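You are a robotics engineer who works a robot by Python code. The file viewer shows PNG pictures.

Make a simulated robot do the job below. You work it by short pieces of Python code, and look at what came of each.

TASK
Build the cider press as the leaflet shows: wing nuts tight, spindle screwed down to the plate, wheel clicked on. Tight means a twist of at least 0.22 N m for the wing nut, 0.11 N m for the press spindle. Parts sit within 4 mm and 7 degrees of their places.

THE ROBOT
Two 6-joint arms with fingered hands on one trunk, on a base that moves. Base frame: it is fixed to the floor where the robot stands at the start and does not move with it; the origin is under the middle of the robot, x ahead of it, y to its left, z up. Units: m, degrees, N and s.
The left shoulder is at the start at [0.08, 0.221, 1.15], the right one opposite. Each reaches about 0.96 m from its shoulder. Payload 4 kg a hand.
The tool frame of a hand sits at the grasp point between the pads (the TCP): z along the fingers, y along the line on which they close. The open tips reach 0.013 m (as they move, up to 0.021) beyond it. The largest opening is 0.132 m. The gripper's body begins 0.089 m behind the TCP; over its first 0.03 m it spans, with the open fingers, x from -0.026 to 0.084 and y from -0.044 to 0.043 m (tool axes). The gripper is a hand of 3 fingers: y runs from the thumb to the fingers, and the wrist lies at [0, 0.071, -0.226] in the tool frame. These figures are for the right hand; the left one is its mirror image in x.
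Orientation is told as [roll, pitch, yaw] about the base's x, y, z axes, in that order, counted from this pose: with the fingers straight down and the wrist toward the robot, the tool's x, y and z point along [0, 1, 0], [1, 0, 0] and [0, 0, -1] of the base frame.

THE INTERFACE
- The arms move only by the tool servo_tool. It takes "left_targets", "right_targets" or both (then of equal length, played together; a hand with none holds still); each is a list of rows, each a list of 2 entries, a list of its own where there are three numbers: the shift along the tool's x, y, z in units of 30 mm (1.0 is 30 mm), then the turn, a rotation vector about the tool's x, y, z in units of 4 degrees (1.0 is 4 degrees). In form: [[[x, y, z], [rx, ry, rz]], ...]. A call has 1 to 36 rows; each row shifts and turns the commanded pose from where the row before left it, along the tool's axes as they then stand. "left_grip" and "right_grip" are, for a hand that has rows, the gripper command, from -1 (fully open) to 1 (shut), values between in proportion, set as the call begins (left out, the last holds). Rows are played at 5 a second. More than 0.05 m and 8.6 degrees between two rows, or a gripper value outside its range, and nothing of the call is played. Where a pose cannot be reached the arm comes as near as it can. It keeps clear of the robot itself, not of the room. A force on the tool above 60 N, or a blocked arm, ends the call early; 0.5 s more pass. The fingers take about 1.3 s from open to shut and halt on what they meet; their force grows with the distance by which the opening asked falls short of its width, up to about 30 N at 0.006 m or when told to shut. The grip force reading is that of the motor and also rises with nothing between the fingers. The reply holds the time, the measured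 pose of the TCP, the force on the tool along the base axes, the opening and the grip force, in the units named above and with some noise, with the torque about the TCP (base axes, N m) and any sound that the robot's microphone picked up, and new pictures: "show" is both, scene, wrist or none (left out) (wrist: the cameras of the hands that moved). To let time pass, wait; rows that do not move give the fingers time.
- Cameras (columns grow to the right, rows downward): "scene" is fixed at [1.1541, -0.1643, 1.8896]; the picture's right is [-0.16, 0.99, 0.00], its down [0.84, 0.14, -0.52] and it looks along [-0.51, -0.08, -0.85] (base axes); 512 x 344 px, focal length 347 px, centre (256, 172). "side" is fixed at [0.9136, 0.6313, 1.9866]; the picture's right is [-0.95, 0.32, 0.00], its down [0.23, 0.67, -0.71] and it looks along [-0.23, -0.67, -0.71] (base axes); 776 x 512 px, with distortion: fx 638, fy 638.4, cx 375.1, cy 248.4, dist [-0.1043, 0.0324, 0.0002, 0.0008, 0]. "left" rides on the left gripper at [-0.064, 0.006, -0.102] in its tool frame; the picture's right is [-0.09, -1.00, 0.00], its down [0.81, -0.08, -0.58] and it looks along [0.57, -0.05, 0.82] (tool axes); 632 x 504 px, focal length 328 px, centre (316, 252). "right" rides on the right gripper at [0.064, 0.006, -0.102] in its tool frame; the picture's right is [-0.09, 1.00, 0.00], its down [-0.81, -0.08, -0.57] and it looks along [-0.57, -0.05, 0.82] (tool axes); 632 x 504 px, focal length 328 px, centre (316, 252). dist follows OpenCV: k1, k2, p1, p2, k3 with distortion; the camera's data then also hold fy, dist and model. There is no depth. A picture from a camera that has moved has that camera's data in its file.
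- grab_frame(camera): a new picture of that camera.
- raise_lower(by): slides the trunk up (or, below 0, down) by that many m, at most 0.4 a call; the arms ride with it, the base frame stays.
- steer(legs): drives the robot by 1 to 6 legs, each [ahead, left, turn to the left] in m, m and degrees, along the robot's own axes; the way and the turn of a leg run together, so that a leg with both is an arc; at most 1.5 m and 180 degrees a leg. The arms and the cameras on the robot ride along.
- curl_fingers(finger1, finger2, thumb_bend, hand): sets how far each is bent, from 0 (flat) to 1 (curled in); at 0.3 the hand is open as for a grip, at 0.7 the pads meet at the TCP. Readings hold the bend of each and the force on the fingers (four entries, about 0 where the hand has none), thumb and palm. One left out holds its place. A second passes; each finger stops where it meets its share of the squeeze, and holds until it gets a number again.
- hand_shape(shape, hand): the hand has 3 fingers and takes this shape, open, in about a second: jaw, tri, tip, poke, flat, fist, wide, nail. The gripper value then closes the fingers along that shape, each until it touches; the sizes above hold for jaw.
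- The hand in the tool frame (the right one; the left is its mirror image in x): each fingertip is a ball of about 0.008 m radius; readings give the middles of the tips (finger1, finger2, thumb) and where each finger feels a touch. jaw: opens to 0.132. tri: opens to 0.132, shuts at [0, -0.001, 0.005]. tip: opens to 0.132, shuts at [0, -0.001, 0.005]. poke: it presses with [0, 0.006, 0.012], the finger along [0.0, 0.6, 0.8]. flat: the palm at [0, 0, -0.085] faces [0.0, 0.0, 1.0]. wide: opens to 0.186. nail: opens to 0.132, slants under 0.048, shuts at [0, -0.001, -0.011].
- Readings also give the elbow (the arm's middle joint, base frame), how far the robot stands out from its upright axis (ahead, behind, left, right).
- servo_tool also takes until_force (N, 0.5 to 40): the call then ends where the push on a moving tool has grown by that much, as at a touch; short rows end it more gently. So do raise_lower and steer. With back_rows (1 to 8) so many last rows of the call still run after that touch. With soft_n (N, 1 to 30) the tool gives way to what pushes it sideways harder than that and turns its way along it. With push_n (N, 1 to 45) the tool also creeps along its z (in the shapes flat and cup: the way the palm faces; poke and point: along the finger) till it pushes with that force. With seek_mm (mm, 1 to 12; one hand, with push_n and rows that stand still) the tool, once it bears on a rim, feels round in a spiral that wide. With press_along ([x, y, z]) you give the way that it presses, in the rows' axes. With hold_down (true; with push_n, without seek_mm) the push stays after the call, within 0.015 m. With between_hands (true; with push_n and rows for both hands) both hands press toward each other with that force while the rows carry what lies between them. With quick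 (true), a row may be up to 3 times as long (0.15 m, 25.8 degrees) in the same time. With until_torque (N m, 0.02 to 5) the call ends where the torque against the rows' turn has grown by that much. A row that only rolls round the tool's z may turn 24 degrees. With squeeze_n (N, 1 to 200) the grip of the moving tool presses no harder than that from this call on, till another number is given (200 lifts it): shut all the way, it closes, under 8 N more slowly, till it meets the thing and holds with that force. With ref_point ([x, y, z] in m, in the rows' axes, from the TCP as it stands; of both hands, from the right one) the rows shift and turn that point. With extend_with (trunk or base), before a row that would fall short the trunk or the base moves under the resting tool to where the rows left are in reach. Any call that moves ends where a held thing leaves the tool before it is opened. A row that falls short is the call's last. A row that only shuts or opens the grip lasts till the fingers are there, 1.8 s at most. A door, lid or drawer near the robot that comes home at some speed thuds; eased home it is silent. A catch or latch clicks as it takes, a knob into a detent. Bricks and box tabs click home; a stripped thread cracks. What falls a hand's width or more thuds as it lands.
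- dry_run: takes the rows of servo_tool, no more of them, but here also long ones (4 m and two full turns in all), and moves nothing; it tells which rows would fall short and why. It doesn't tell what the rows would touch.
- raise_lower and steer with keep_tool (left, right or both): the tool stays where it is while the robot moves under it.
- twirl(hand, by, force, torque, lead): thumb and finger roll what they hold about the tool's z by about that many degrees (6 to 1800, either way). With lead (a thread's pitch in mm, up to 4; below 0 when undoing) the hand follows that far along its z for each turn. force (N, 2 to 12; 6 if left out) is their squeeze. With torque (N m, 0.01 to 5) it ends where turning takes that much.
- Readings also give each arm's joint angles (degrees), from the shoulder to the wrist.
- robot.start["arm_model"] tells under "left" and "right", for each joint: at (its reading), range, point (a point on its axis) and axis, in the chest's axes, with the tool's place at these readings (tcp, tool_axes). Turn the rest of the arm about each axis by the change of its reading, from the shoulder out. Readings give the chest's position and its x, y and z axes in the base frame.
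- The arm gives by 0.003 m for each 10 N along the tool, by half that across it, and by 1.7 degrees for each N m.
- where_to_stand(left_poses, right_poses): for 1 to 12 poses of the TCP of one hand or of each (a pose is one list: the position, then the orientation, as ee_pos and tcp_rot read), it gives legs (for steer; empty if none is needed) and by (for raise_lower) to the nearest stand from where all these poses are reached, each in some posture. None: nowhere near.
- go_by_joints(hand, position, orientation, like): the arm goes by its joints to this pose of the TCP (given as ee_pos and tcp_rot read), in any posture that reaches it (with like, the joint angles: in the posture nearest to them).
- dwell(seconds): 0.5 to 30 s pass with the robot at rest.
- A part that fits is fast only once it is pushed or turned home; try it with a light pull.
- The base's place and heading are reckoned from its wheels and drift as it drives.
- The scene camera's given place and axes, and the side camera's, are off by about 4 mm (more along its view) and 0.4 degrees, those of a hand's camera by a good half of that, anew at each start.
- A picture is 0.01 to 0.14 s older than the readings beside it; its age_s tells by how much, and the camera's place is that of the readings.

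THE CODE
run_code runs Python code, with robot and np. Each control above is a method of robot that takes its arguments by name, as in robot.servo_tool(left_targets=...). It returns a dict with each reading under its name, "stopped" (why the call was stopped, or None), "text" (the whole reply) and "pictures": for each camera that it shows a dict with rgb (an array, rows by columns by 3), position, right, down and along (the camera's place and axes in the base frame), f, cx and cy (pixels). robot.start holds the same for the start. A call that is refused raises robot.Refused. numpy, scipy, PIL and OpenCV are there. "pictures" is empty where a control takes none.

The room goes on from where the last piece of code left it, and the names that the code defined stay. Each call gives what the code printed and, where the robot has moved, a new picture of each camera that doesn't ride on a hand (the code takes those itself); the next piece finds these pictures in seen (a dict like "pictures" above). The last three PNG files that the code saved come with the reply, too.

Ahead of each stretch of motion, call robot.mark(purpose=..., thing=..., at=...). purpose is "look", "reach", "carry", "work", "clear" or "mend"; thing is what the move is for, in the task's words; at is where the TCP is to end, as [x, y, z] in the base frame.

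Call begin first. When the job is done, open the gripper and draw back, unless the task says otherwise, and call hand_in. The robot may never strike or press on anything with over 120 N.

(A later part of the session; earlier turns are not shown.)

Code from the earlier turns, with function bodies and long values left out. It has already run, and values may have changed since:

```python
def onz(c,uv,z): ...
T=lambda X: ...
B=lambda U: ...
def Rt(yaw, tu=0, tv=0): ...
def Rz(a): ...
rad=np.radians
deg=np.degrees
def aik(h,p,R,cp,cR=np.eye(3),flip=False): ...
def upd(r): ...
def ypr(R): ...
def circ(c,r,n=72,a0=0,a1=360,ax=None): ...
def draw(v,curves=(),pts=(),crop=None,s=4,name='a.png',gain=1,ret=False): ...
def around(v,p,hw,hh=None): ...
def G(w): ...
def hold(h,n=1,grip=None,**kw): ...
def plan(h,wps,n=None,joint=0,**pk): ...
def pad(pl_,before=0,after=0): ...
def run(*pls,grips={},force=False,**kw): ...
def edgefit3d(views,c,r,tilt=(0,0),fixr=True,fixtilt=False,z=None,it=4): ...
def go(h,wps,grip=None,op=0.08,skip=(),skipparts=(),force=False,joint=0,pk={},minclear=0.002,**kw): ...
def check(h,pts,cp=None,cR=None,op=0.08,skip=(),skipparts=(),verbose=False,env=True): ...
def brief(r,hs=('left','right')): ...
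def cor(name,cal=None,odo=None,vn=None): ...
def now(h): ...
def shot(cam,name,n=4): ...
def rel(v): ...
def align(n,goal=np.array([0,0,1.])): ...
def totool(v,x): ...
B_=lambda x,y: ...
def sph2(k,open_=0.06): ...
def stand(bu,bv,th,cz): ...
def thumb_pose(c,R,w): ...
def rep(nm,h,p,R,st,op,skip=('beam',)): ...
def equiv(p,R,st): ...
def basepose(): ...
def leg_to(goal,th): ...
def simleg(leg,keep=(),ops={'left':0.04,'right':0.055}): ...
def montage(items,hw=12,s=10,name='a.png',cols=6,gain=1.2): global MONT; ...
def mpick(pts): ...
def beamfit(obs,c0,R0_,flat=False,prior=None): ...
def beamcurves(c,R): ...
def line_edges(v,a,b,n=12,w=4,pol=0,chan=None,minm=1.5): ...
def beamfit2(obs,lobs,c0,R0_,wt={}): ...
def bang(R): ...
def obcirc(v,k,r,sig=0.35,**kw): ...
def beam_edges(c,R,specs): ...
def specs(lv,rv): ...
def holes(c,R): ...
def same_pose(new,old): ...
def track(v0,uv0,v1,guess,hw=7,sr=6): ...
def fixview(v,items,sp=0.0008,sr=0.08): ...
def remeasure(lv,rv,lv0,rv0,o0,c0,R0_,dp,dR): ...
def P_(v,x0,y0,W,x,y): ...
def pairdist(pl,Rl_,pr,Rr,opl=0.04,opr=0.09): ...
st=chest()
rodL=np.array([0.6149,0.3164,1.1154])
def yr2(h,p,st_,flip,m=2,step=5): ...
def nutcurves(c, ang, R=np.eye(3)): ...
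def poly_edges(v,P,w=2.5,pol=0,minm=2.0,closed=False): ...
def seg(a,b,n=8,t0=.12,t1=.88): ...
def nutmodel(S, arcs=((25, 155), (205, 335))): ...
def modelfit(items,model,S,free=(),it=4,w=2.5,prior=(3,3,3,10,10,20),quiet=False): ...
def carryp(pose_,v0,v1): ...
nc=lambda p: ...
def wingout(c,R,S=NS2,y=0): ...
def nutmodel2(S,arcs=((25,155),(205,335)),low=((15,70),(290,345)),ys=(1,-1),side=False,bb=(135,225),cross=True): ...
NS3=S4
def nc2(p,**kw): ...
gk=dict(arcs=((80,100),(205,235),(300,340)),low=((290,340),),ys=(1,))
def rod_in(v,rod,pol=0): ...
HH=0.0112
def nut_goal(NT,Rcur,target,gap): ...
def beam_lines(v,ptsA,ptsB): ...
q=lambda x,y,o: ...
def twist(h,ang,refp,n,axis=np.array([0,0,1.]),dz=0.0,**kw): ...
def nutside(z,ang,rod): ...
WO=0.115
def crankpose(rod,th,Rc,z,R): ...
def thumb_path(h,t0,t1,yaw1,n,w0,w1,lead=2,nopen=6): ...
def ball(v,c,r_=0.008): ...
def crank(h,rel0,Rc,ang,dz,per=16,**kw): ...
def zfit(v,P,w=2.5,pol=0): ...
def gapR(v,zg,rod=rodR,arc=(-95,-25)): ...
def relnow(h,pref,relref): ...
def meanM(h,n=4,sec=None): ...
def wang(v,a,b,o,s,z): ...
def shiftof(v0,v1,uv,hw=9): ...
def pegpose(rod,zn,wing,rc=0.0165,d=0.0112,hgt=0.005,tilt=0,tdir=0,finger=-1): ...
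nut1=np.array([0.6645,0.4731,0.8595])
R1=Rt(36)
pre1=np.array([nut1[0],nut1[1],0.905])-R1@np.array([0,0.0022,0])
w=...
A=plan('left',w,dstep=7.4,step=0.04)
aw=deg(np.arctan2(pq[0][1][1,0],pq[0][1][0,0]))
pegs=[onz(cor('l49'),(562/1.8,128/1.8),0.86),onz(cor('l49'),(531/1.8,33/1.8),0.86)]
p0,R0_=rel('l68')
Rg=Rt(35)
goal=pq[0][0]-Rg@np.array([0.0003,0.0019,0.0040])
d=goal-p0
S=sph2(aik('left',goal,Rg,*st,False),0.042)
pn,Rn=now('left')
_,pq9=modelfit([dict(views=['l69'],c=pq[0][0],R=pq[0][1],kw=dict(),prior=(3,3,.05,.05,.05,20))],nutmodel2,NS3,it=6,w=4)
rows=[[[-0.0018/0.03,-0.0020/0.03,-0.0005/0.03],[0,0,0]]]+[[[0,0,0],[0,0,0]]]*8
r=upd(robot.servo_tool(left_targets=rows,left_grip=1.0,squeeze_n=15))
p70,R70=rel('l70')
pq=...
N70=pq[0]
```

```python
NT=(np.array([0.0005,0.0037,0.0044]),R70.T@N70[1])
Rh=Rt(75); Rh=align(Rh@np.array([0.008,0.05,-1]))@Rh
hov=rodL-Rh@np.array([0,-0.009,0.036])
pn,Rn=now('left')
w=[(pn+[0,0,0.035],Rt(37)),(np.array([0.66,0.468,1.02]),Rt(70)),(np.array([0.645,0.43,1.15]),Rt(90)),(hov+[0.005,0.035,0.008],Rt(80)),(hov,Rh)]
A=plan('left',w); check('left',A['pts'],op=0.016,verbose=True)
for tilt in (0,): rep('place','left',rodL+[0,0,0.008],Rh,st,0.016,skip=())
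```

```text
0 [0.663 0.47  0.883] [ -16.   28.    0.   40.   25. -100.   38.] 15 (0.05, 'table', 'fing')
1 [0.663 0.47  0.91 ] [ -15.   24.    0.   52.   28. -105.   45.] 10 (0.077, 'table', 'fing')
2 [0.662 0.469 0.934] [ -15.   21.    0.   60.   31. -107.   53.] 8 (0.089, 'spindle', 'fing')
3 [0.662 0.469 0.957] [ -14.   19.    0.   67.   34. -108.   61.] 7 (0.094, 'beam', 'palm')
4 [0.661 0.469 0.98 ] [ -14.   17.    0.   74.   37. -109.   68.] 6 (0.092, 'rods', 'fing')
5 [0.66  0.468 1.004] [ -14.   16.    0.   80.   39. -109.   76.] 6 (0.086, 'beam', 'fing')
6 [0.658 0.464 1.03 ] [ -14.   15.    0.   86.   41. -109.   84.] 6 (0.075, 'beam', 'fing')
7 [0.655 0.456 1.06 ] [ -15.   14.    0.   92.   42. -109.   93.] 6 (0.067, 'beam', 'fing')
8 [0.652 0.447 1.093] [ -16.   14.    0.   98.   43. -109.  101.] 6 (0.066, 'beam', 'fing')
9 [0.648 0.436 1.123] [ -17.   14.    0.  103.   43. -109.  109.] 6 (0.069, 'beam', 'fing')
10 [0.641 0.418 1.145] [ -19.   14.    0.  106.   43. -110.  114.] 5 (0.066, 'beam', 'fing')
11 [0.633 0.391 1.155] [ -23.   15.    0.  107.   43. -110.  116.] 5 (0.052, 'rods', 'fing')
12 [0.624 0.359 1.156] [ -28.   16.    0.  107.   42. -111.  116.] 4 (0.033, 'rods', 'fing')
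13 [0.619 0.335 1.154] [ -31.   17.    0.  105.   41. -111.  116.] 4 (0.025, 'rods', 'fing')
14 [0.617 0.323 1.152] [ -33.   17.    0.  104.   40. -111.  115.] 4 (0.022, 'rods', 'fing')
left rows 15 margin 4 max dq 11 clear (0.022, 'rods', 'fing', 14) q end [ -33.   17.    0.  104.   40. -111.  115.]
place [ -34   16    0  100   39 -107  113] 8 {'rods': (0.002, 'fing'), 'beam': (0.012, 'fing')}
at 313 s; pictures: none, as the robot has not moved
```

```python
robot.mark(purpose='carry',thing='wing nut',at=[float(x) for x in B(rodL+[0,0,0.008])])
r=run(A); print(r['left_fingertips'],r['left_finger forces'])
shot('left','l71'); shot('right','r82')
p71,R71=rel('l71')
_,pq=modelfit([dict(views=['l71'],c=p71+R71@NT[0],R=R71@NT[1],kw=gk,prior=(1,1,.05,5,5,20))],nutmodel2,NS3,it=6,w=4); N71=pq[0]
print(totool('l71',N71[0]),R71.T@N71[1][:,2],R71.T@N71[1][:,0],N71[1][:,2])
ft=edgefit3d([('l71',dict(a0=90,a1=250,w=4))],rodL-[0,0,0.0005],0.0046,fixtilt=True,z=rodL[2]-0.0005); print(ft['c'],ft['rms'])
draw('l71',[nc2(N71,**gk),circ(ft['c']+[0,0,0.0005],0.004,40)],crop=(207,124,427,324),s=5,name='a.png',gain=1.2)
draw('r82',nutside(N71[0][2],deg(np.arctan2(N71[1][1,0],N71[1][0,0])),N71[0])[:3]+[circ(ft['c']+[0,0,0.0005],0.004,12)],crop=around('r82',rodL+[0,0,0.015],28,30),s=16,name='b.png',gain=1.1)
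```

```text
left T [0.6153 0.3257 1.1533] [ 0.4 -3.1 75.2] F [0. 0. 0.] M [-0.008  0.021  0.   ] w 0.0144 gf 10.0 q [ -33   17    0  104   40 -111  116]
  at [0.6174 0.3225 1.1528] [ 0.5  -3.11 75.04] err mm [ 0.4 -0.8  0.9]
[[-0.0124, 0.0141, 0.0052], [0.0121, 0.0135, 0.0051], [-0.0004, -0.0148, 0.0032]] [5.1, 6.2, 0.0, 0.1, 8.6, 0.0]
n 108 med 0.2 {}
[-0.0002  0.0034  0.0044] [-0.0026  0.0395 -0.9992] [-0.987   0.1604  0.0089] [ 0.007  -0.0171  0.9998]
[0.6169 0.3156 1.1149] 0.11
a.png crop (207, 124) scale 5
b.png crop (290, 405) scale 16
at 316 s; pictures: scene, side, a.png, b.png
```

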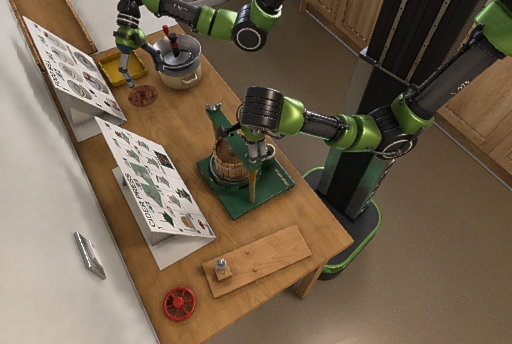

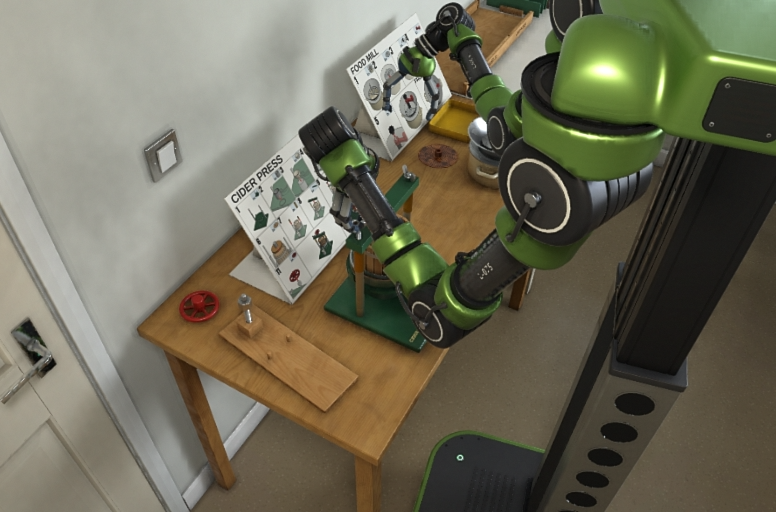

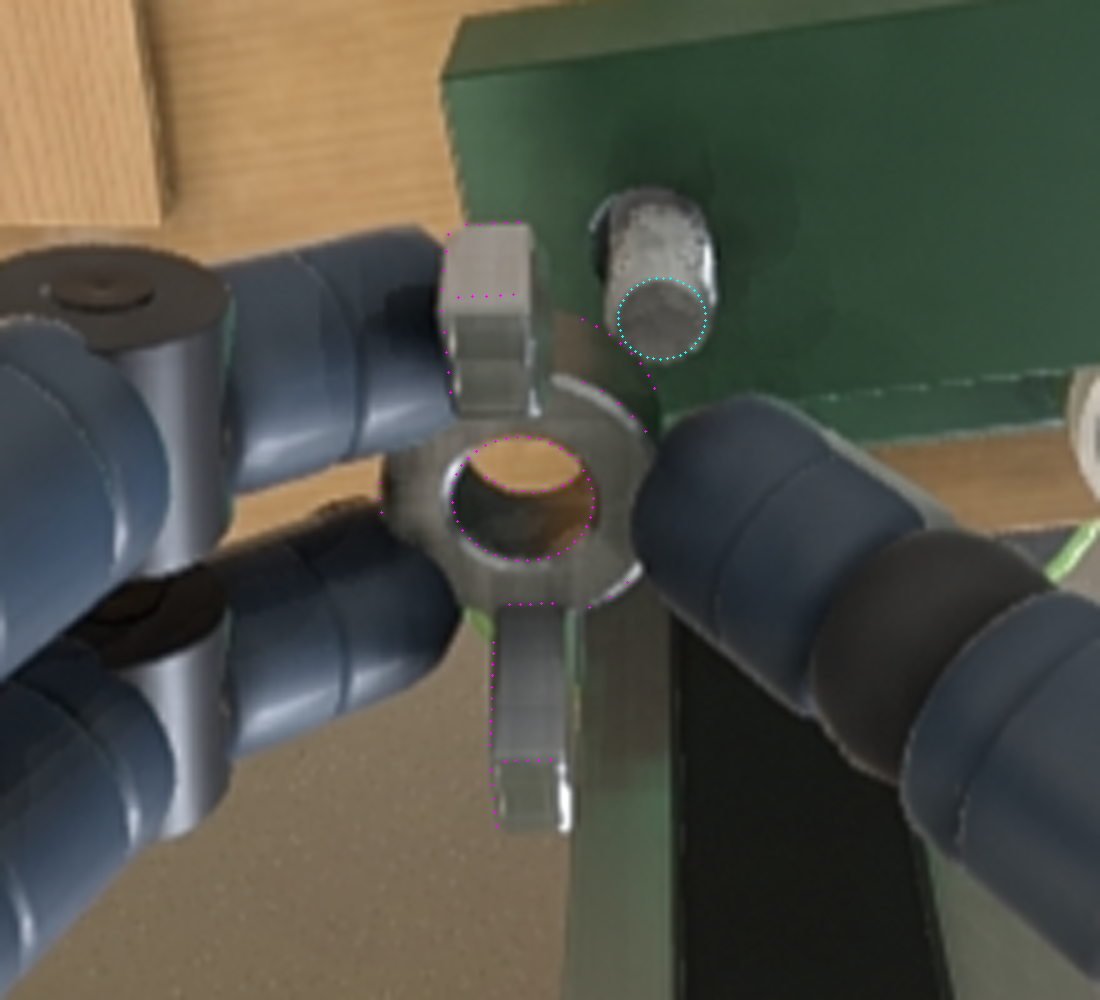

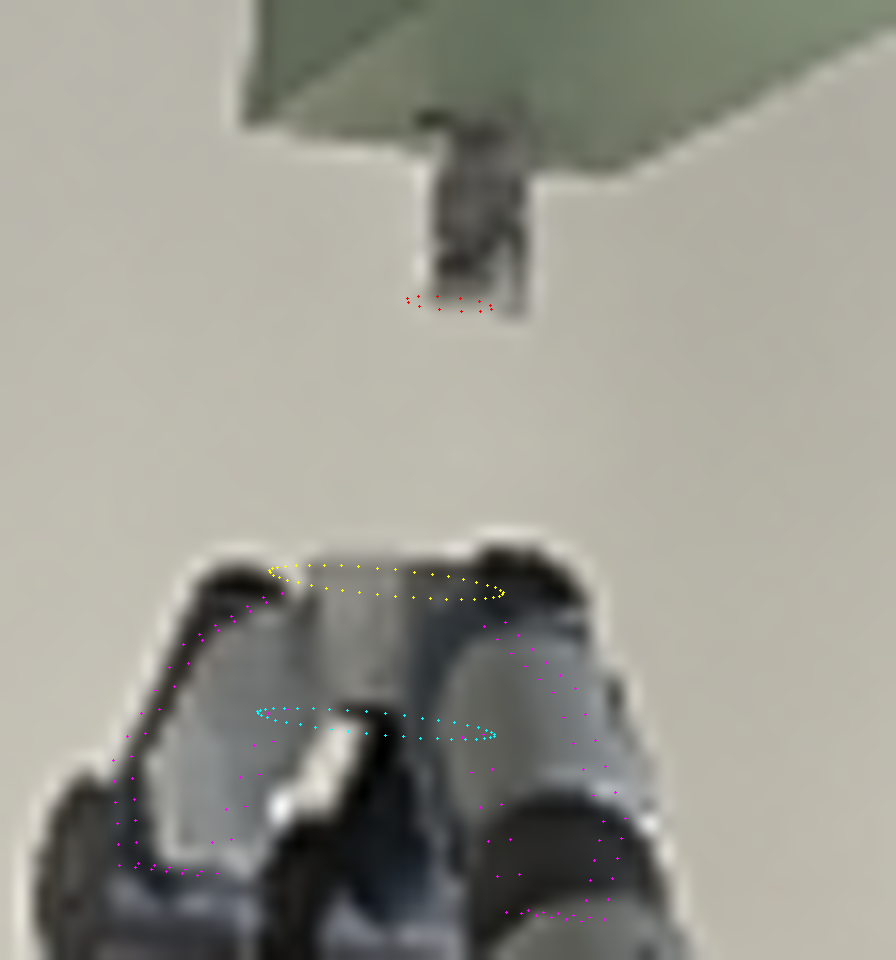

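```python
rodLl=ft['c']+[0,0,0.0005]
ax=np.array([0.002,0.044,-1]); ax/=np.linalg.norm(ax); xx=np.array([-0.987,0.1604,0]); xx-=ax*(ax@xx); xx/=np.linalg.norm(xx)
NT=(np.array([0.0,0.0034,0.0046]),np.c_[xx,np.cross(ax,xx),ax])
zb=1.0998
o3=(207,124)
k71=beam_lines('l71',(q(460,76,o3),q(1080,12,o3)),(q(444,88,o3),q(464,212,o3)))
pg,Rg=nut_goal(NT,R71,rodLl,0.003); print(pg,ypr(Rg),pg-p71)
pn,Rn=now('left')
r=go('left',[(pn+(pg-p71)*[1,1,0.7],Rg@R71.T@Rn),(pn+pg-p71,Rg@R71.T@Rn)],op=0.016,pk=dict(step=0.009,rnd=0.008),skip=('rods',))
shot('left','l72'); shot('right','r83')
p72,R72=rel('l72'); Nw=(p72+R72@NT[0],R72@NT[1]); print('hub bottom - rod',(Nw[0]-HH*Nw[1][:,2]-rodLl)*1000,Nw[1][:,2])
draw('r83',nutside(Nw[0][2],deg(np.arctan2(Nw[1][1,0],Nw[1][0,0])),Nw[0])[:3]+[circ(rodLl,0.004,12)],crop=around('r83',rodL+[0,0,0.008],28,24),s=16,name='b.png',gain=1.1)
draw('l72',[nc2(Nw,**gk),circ(rodLl,0.004),np.array([[k71[0],k71[1],zb]])],crop=(207,124,427,324),s=5,name='a.png',gain=1.4)
```

```text
l71 ang 88.67896925807494 rms mm 0.3051900689431632
l71 ang 179.24394257513987 rms mm 0.09138750888225922
[0.616  0.3121 1.134 ] [ 0.11 -2.52 75.06] [-0.0015 -0.0104 -0.0187]
left rows 4 margin 5 max dq 1 clear (0.023, 'beam', 'fing', 3) q end [ -34.   16.    0.  102.   39. -107.  114.]
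left T [0.615  0.3151 1.1328] [ 0.1 -2.4 75.3] F [ 0.1 -0.5 -1.2] M [ 0.009 -0.035 -0.01 ] w 0.0144 gf 10.0 q [ -34   16    0  102   39 -107  114]
  at [0.6159 0.3122 1.1336] [ 0.09 -2.48 75.05] err mm [-0.   0.1 -0.4]
hub bottom - rod [-0.0218  0.1048  2.5535] [-0.0002  0.0009  1.    ]
b.png crop (290, 406) scale 16
a.png crop (207, 124) scale 5
at 317 s; pictures: scene, side, b.png, a.png
```

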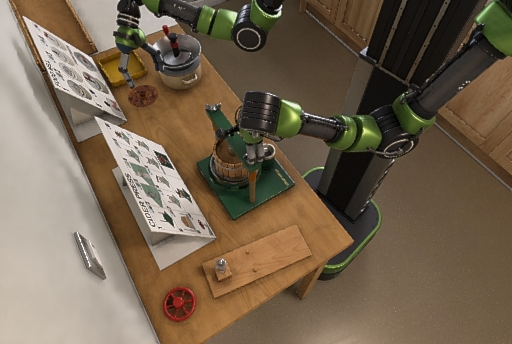

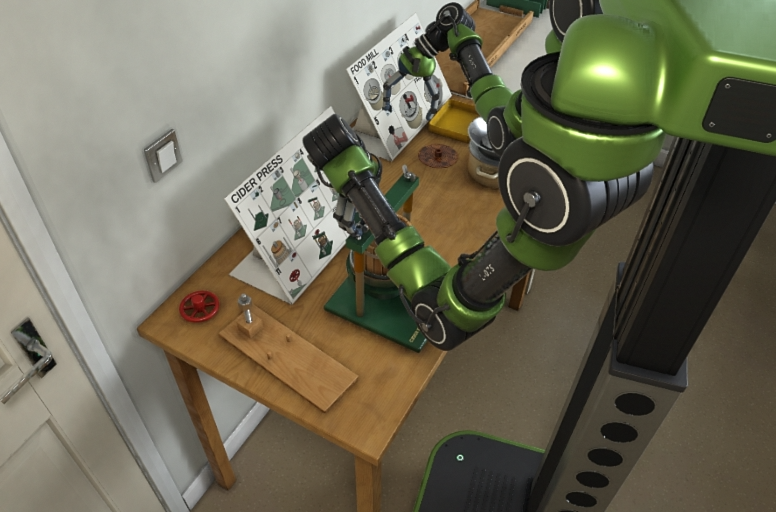

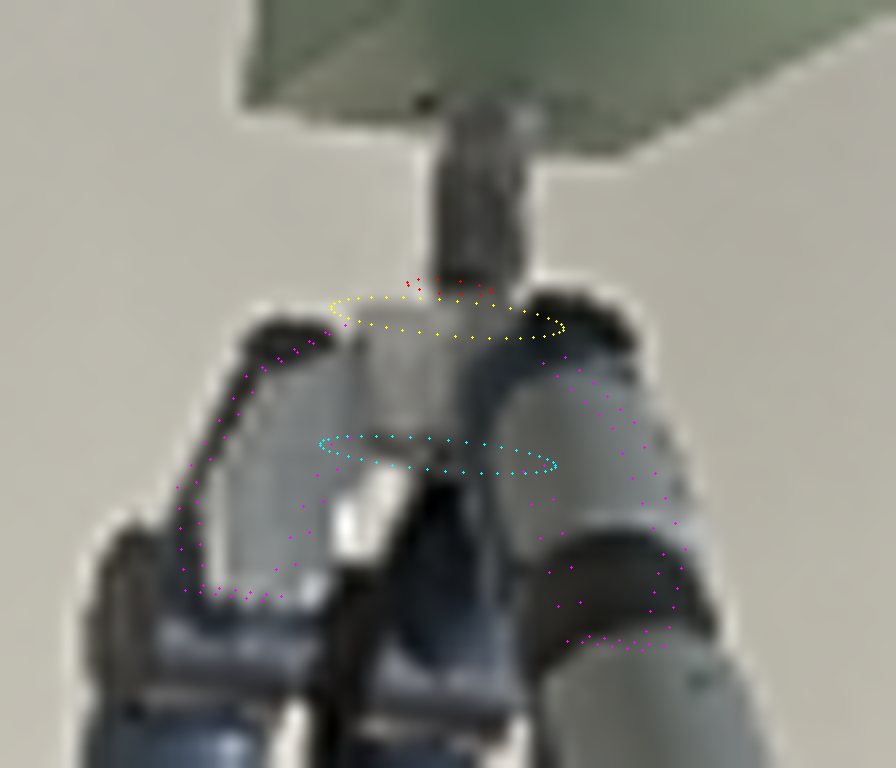

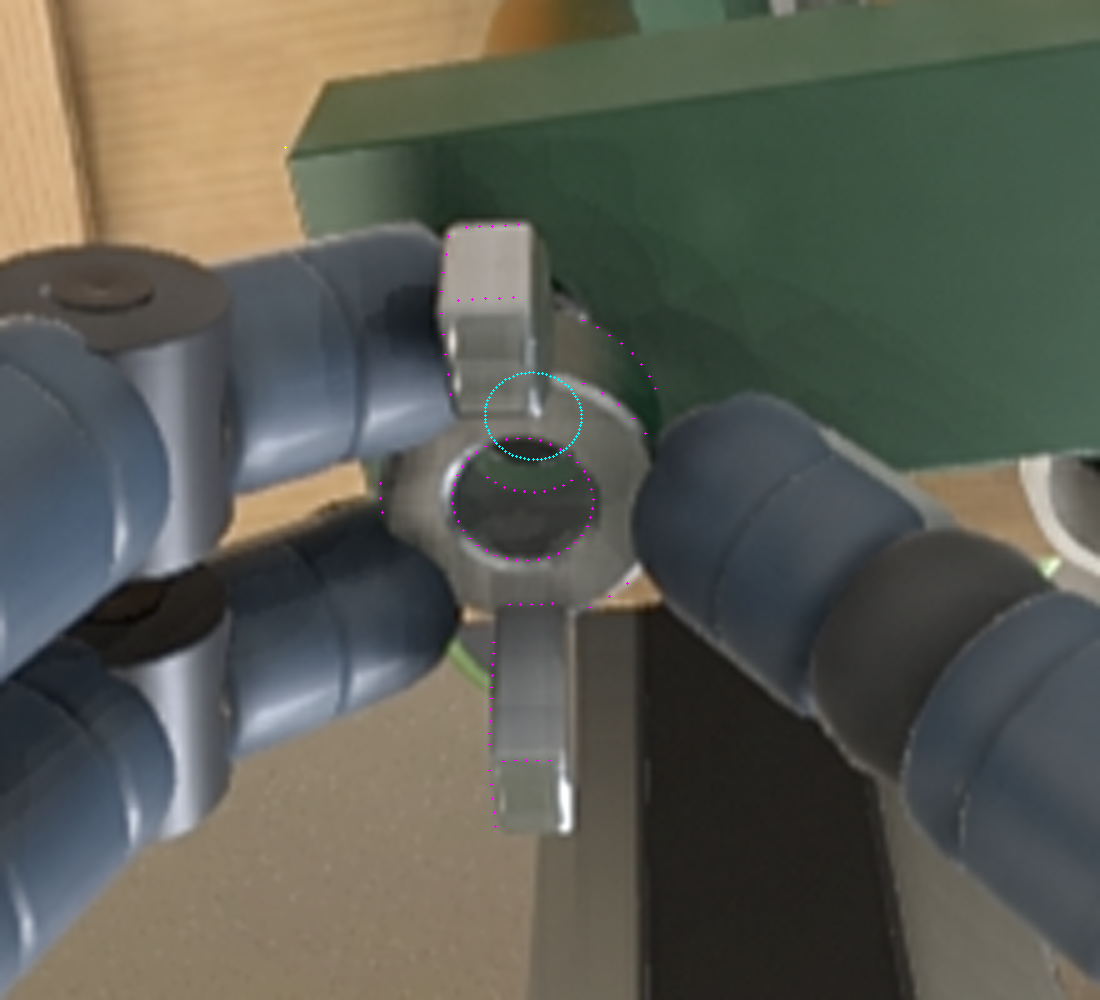

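```python
pn,Rn=now('left')
r=go('left',[(pn+[0,0,-0.014],Rn)],op=0.016,pk=dict(step=0.0013,rnd=0.001,ease=False),skip=('rods',),until_force=2.5)
r=hold('left',3); print(T(r['left_mean force']),r['left_finger forces'])
shot('left','l73'); shot('right','r84')
p73,R73=rel('l73')
_,pq=modelfit([dict(views=['l73'],c=p73+R73@NT[0],R=R73@NT[1],kw=dict(gk,bb=(179,181)),prior=(1,1,.05,2,2,20))],nutmodel2,NS3,it=6,w=3); N73=pq[0]
a73=deg(np.arctan2(N73[1][1,0],N73[1][0,0])); print(N73[0],totool('l73',N73[0]),N73[1][:,2],a73)
draw('r84',nutside(N73[0][2],a73,rodL),crop=around('r84',rodL+[0,0,0.0],28,24),s=16,name='b.png',gain=1.1)
draw('l73',[],crop=(207,124,427,324),s=5,name='a.png',gain=1.4)
```

```text
left rows 11 margin 8 max dq 0 clear (0.009, 'beam', 'fing', 10) q end [ -34.   16.    0.  100.   39. -106.  112.]
STOPPED: stopped in row 10 (left hand): the force on the tool changed by as much as was asked; the commanded pose now lies on the row's line, as far along as the tool got
left T [0.6155 0.3136 1.1222] [ 0.2 -2.4 75.3] F [-0.5  3.  -2.4] M [-0.013 -0.015  0.   ] w 0.014 gf 13.6 q [ -34   15    0  101   39 -106  113]
  at [0.6158 0.3137 1.1218] [ 0.12 -2.49 74.99] err mm [-0.1  1.5  2.2]
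left T [0.6154 0.3135 1.1222] [ 0.2 -2.4 75.3] F [ 0.6  4.1 -0.4] M [ 0.001 -0.014 -0.01 ] w 0.0141 gf 14.9 q [ -34   15    0  101   39 -106  113]
[-0.067   2.7163 -1.25  ] [8.3, 8.2, 0.0, 0.0, 10.7, 0.0]
n 101 med 0.14 {}
[0.6172 0.3173 1.1174] [-0.0004  0.0037  0.0046] [ 0.0145 -0.0001  0.9999] -3.375279936771816
b.png crop (291, 400) scale 16
a.png crop (207, 124) scale 5
at 321 s; pictures: scene, side, b.png, a.png
```

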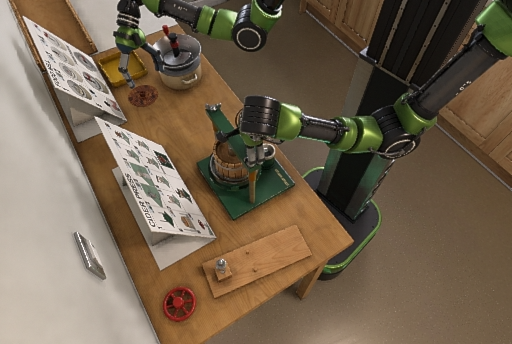

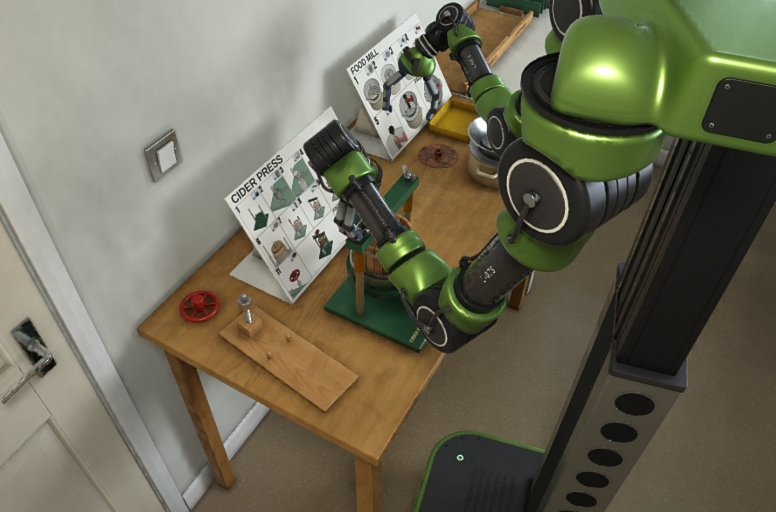

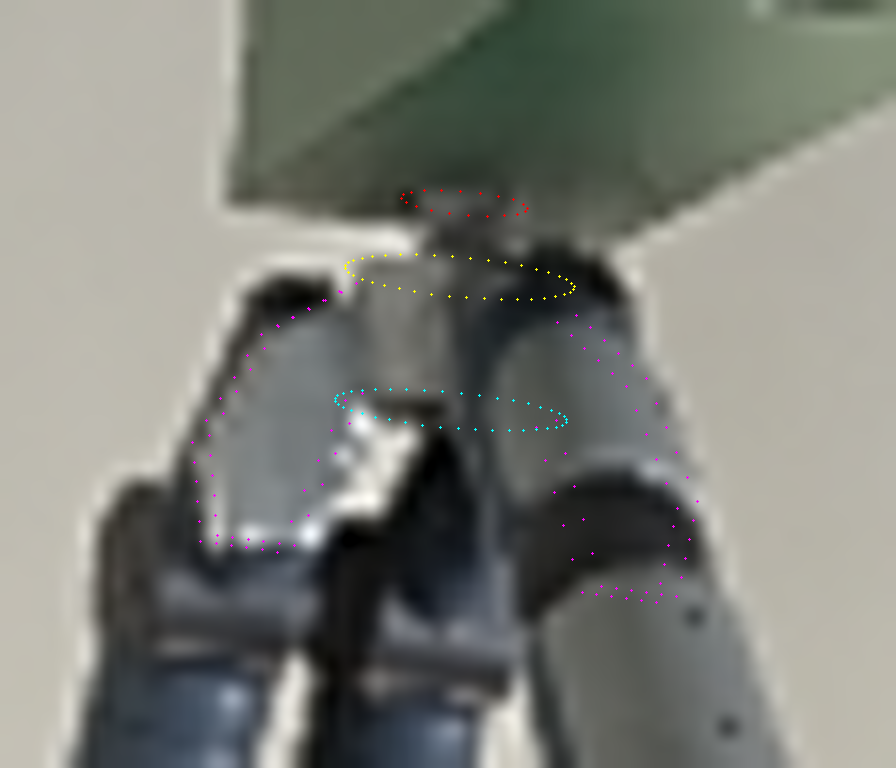

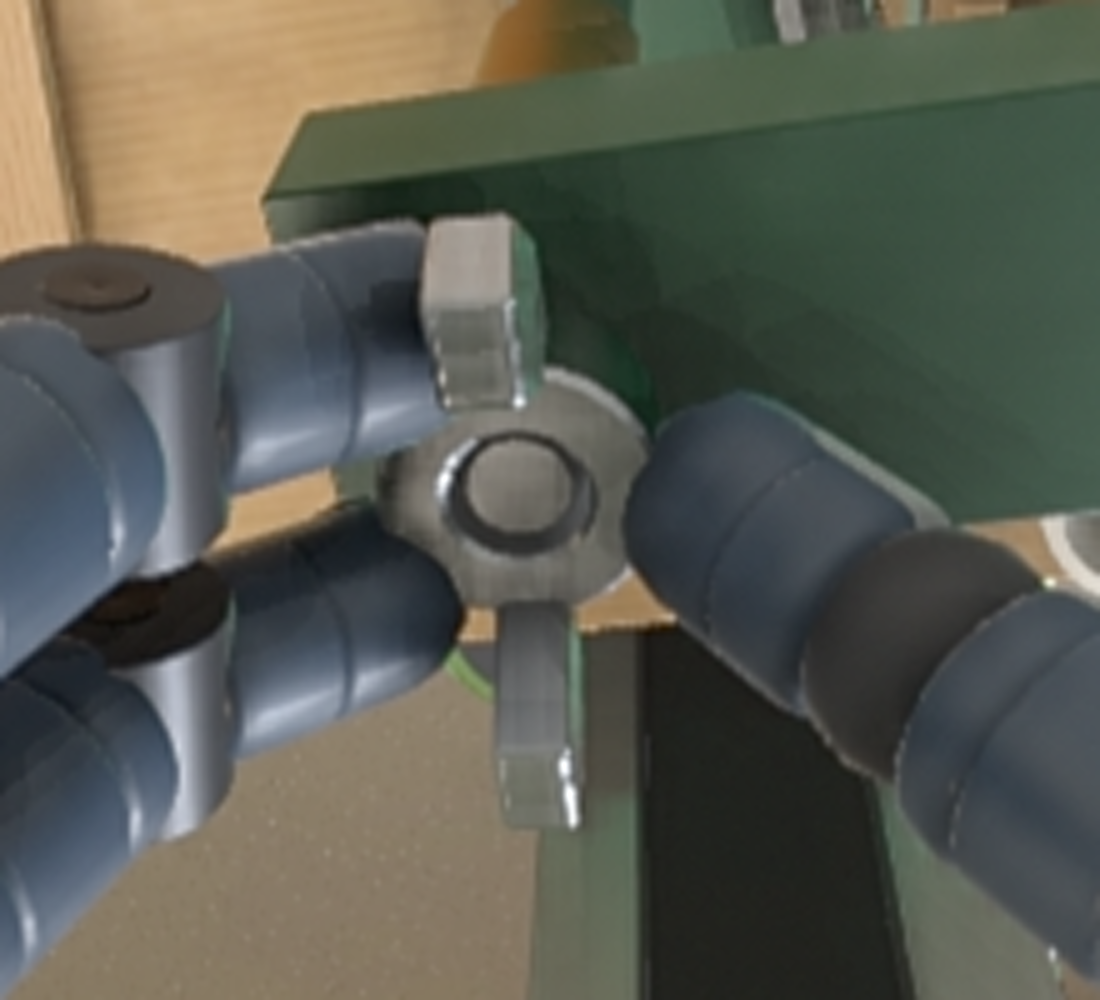

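```python
rodLc=np.array([0.6158,0.3168,1.1154])
for yaw in (90,100,110,120,130):
    pts=[crankpose(rodLc,t,0.023,1.119,Rt(yaw)) for t in range(0,360,30)]
    print(yaw,end=' '); check('left',pts,op=WO,skip=('rods','beam'))
YC=112; RC=Rt(YC); TH=np.array([0,-0.066,0.0055])
pn,Rn=now('left'); cN=pn+Rn@np.array([-0.0004,0.0037,0.0046]); print(cN)
t0=pn+Rn@np.array([0,-0.0145,0.004]); t1=cN+np.array([0.023*np.cos(rad(238)),0.023*np.sin(rad(238)),0.005+0.0015])
A=thumb_path('left',t0,t1,YC,9,0.0145,WO,lead=2,nopen=8)
check('left',A['pts'],op=WO,skip=('rods','beam'))
for p,R in A['pts']: print((p-cN).round(4),ypr(R)[2], 'thumb at full opening',((p+R@TH-cN)*1000).round(0))
```

```text
90 left rows 12 margin 10 max dq 2 clear (0.047, 'leaf', 'fing', 11) q end [ -26.   13.    0.  104.   39. -102.  118.]
100 left rows 12 margin 16 max dq 2 clear (0.047, 'leaf', 'fing', 11) q end [-27.  10.   0. 108.  36. -96. 127.]
110 left rows 12 margin 21 max dq 2 clear (0.047, 'leaf', 'fing', 11) q end [-29.   7.   0. 112.  31. -92. 136.]
120 left rows 12 margin 24 max dq 2 clear (0.047, 'leaf', 'fing', 11) q end [-31.   5.   0. 115.  25. -87. 146.]
130 left rows 12 margin 13 max dq 2 clear (0.047, 'leaf', 'fing', 11) q end [-34.   3.   0. 117.  17. -83. 156.]
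[0.6172 0.3173 1.1174]
left rows 11 margin 9 max dq 4 clear (0.058, 'leaf', 'fing', 5) q end [-31.   3.   0. 118.  28. -91. 141.]
[-0.0014 -0.0037  0.0044] 75.0 thumb at full opening [-18. -67.  -4.]
[-0.0014 -0.0037  0.0044] 75.0 thumb at full opening [-18. -67.  -4.]
[-0.0014  0.0031  0.0055] 77.69 thumb at full opening [-15. -61.  -3.]
[-0.003   0.0093  0.0067] 81.45 thumb at full opening [-13. -56.  -1.]
[-0.0061  0.0154  0.008 ] 85.97 thumb at full opening [-11. -50.   0.]
[-0.0107  0.0214  0.0094] 90.94 thumb at full opening [-10. -44.   2.]
[-0.0165  0.027   0.0108] 96.07 thumb at full opening [-10. -39.   4.]
[-0.0223  0.0324  0.0112] 101.04 thumb at full opening [-10. -32.   5.]
[-0.0281  0.0375  0.0109] 105.56 thumb at full opening [-10. -26.   5.]
[-0.0338  0.0423  0.0107] 109.31 thumb at full opening [-12. -20.   5.]
[-0.0367  0.0412  0.0105] 112.0 thumb at full opening [-12. -20.   5.]
at 321 s; pictures: none, as the robot has not moved
```

```python
robot.mark(purpose='work',thing='wing nut',at=[float(x) for x in B(A['pts'][-1][0])])
r=run(A,grips={'left':G(WO)})
print(r['left_fingertips'],r['left_finger forces'])
shot('left','l74'); shot('right','r85')
p74,R74=rel('l74')
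_,pq=modelfit([dict(views=['l74'],c=cN,R=Rz(rad(a73)),kw=dict(low=(),bb=(179,181)),prior=(3,3,.05,.05,.05,20))],nutmodel2,NS3,it=6,w=4); N74=pq[0]; a74=deg(np.arctan2(N74[1][1,0],N74[1][0,0]))
tb=p74+R74@TH; print(N74[0],a74,'thumb rel',(tb-N74[0])*1000)
draw('r85',nutside(1.1174,a74,rodL)+[ball('r85',tb-N74[0]+[rodL[0],rodL[1],1.1174])],crop=around('r85',rodL+[0,0,0.0],32,26),s=14,name='a.png',gain=1.2)
draw('l74',nutside(1.1174,a74,N74[0])+[ball('l74',tb)],crop=around('l74',N74[0],130,120),s=4,name='b.png',gain=1.3)
```

```text
left T [0.5786 0.359  1.1289] [  0.    0.3 112.4] F [ 0.  -0.1 -0.2] M [0.014 0.001 0.   ] w 0.1147 gf 0.0 q [-32   3   0 118  28 -91 141]
  at [0.5785 0.3573 1.1286] [ -0.03   0.19 112.3 ] err mm [-1.9 -1.2  0.7]
[[-0.0113, 0.0648, 0.0062], [0.0122, 0.065, 0.0058], [-0.0006, -0.0667, 0.0037]] [0.0, 0.1, 0.1, 0.1, 0.1, 0.0]
n 90 med 0.44 {}
[0.6181 0.3187 1.1174] -8.41144892237326 thumb rel [-14.6012 -22.4857   5.8788]
a.png crop (287, 398) scale 14
b.png crop (334, 55) scale 4
at 325 s; pictures: scene, side, a.png, b.png
```

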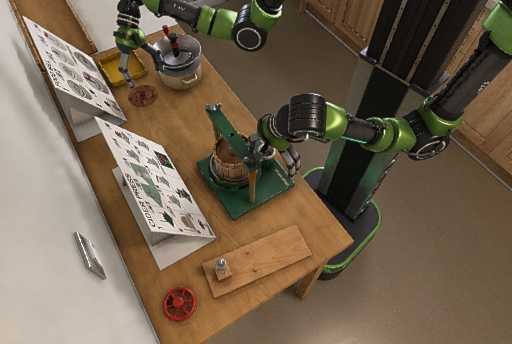

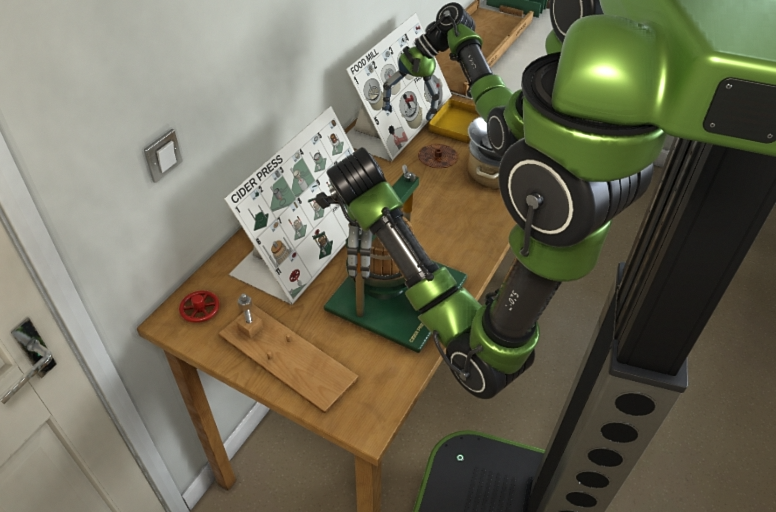

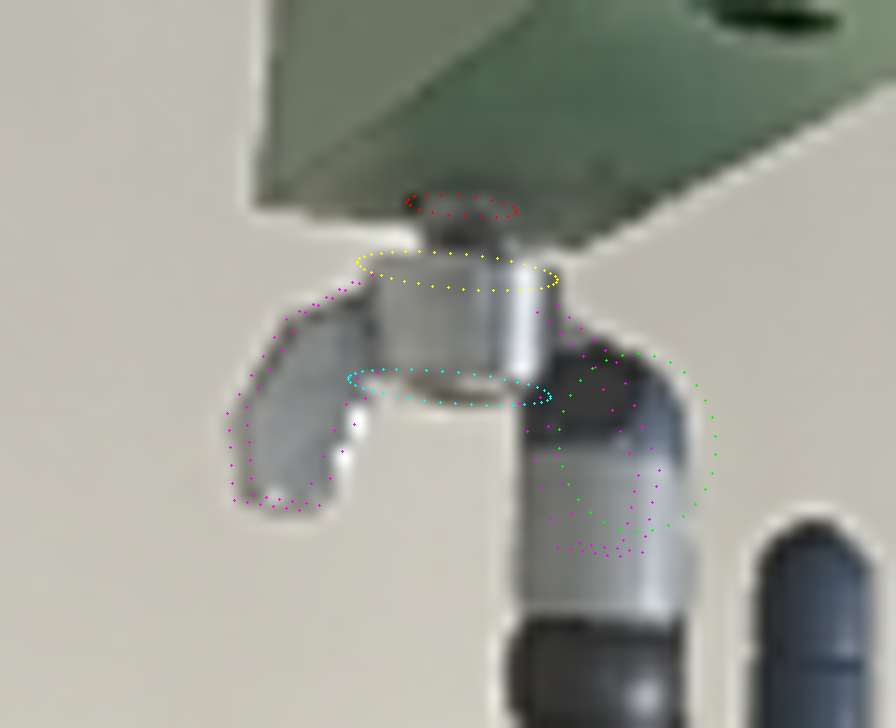

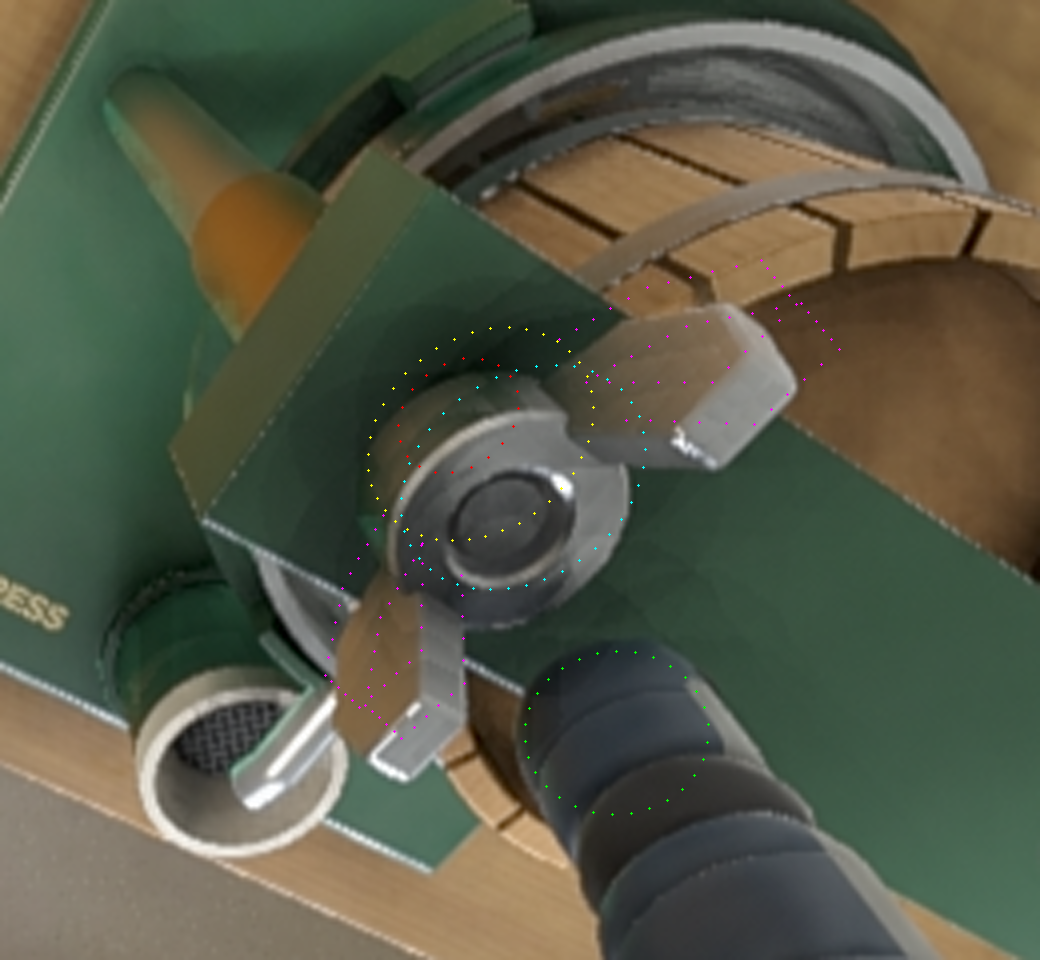

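```python
c0=onz(cor('l74'),(334+510/4,55+521/4),1.1174)
_,pq=modelfit([dict(views=['l74'],c=c0,R=Rz(rad(a73)),kw=dict(low=(),bb=(179,181)),prior=(3,3,.05,.05,.05,20))],nutmodel2,NS3,it=5,w=2.5); N74=pq[0]; a74=deg(np.arctan2(N74[1][1,0],N74[1][0,0]))
print(c0,N74[0],a74,'thumb rel',(tb-N74[0])*1000)
draw('r85',nutside(1.1174,a74,rodL)+[ball('r85',tb-N74[0]+[rodL[0],rodL[1],1.1174])],crop=around('r85',rodL+[0,0,0.0],32,26),s=14,name='a.png',gain=1.2)
draw('l74',nutside(1.1174,a74,N74[0])+[ball('l74',tb)],crop=(334,55,594,295),s=4,name='b.png',gain=1.3)
```

```text
n 136 med 0.37 {}
[0.6148 0.3171 1.1174] [0.6145 0.317  1.1174] -2.6266307648554834 thumb rel [-10.9804 -20.7744   5.8242]
a.png crop (287, 398) scale 14
b.png crop (334, 55) scale 4
at 325 s; pictures: a.png, b.png
```

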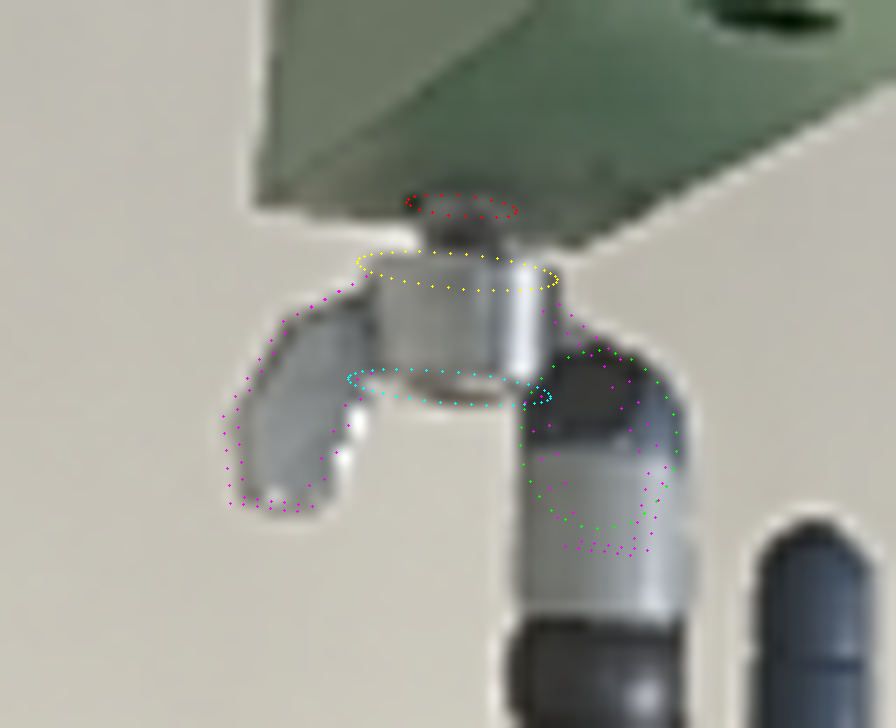

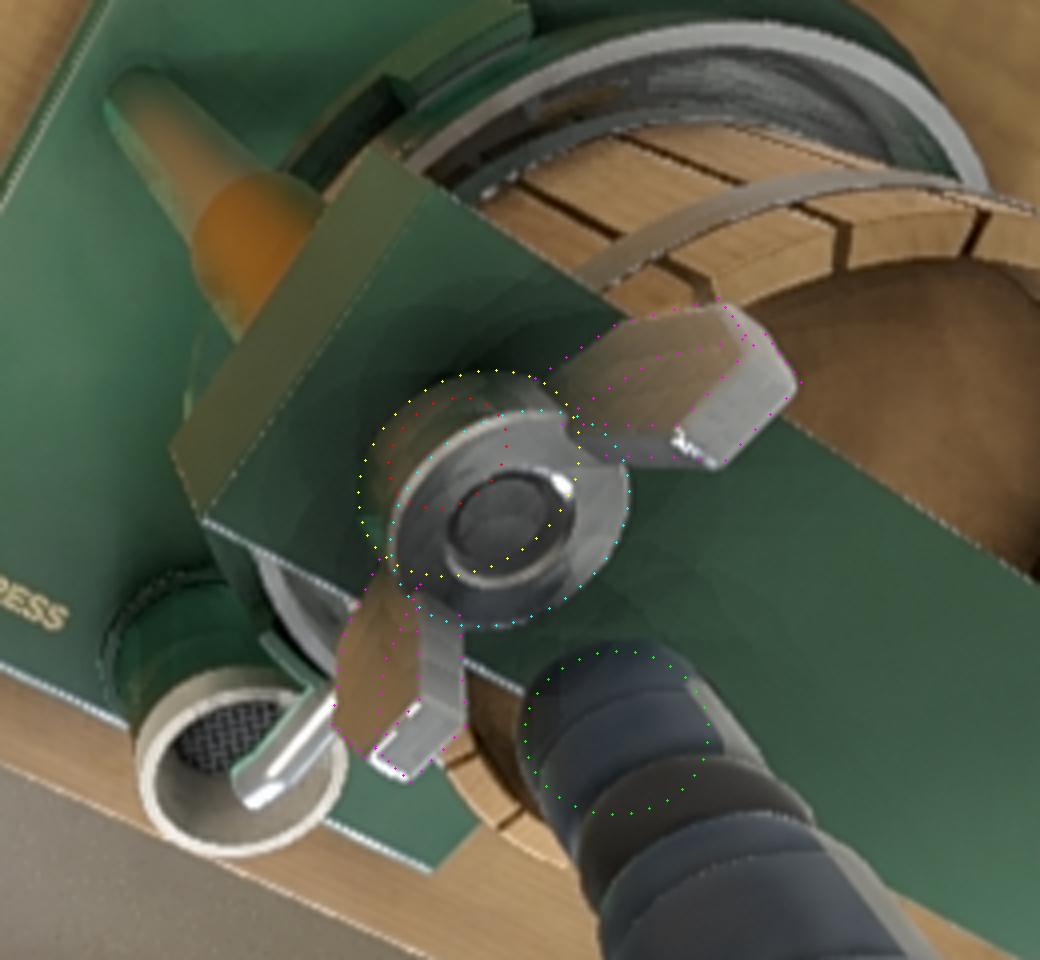

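```python
rel0=np.array([-0.0110,-0.0205])
r,rl=crank('left',rel0,0.0226,150,0.0008,until_force=5)
if not r['stopped'] and r['left_finger forces'][4]<3:
    r,rl=crank('left',rl,0.0228,925,0.0036,per=14)
shot('right','r86'); shot('left','l75')
a9=deg(np.arctan2(rl[1],rl[0]))-27; print(a9)
draw('r86',nutside(1.1135,a9,rodL),crop=around('r86',rodL+[0,0,0.0],32,26),s=14,name='a.png',gain=1.2)
draw('l75',nutside(1.1135,a9,N74[0]),crop=around('l75',N74[0],130,120),s=4,name='b.png',gain=1.3)
```

```text
left T [0.5876 0.403  1.1279] [  0.    0.2 112.1] F [-2.2  0.4  0.8] M [ 0.082  0.048 -0.08 ] w 0.1162 gf 0.3 q [-25   2   0 119  32 -94 136]
[0.0, 0.1, 0.1, 0.0, 1.5, 0.0] [0.0002, -0.0649, 0.0051] rows 7
left T [0.5816 0.3575 1.1249] [ -0.1   0.2 112.5] F [ 1.2 -0.7  0. ] M [-0.02  -0.022  0.08 ] w 0.1156 gf 0.0 q [-32   2   0 118  28 -90 141]
[0.0, 0.0, 0.1, 0.0, 1.7, 0.0] [0.0002, -0.0691, 0.0026] rows 36
-140.21735585472936
a.png crop (287, 398) scale 14
b.png crop (325, 77) scale 4
at 336 s; pictures: scene, side, a.png, b.png
```

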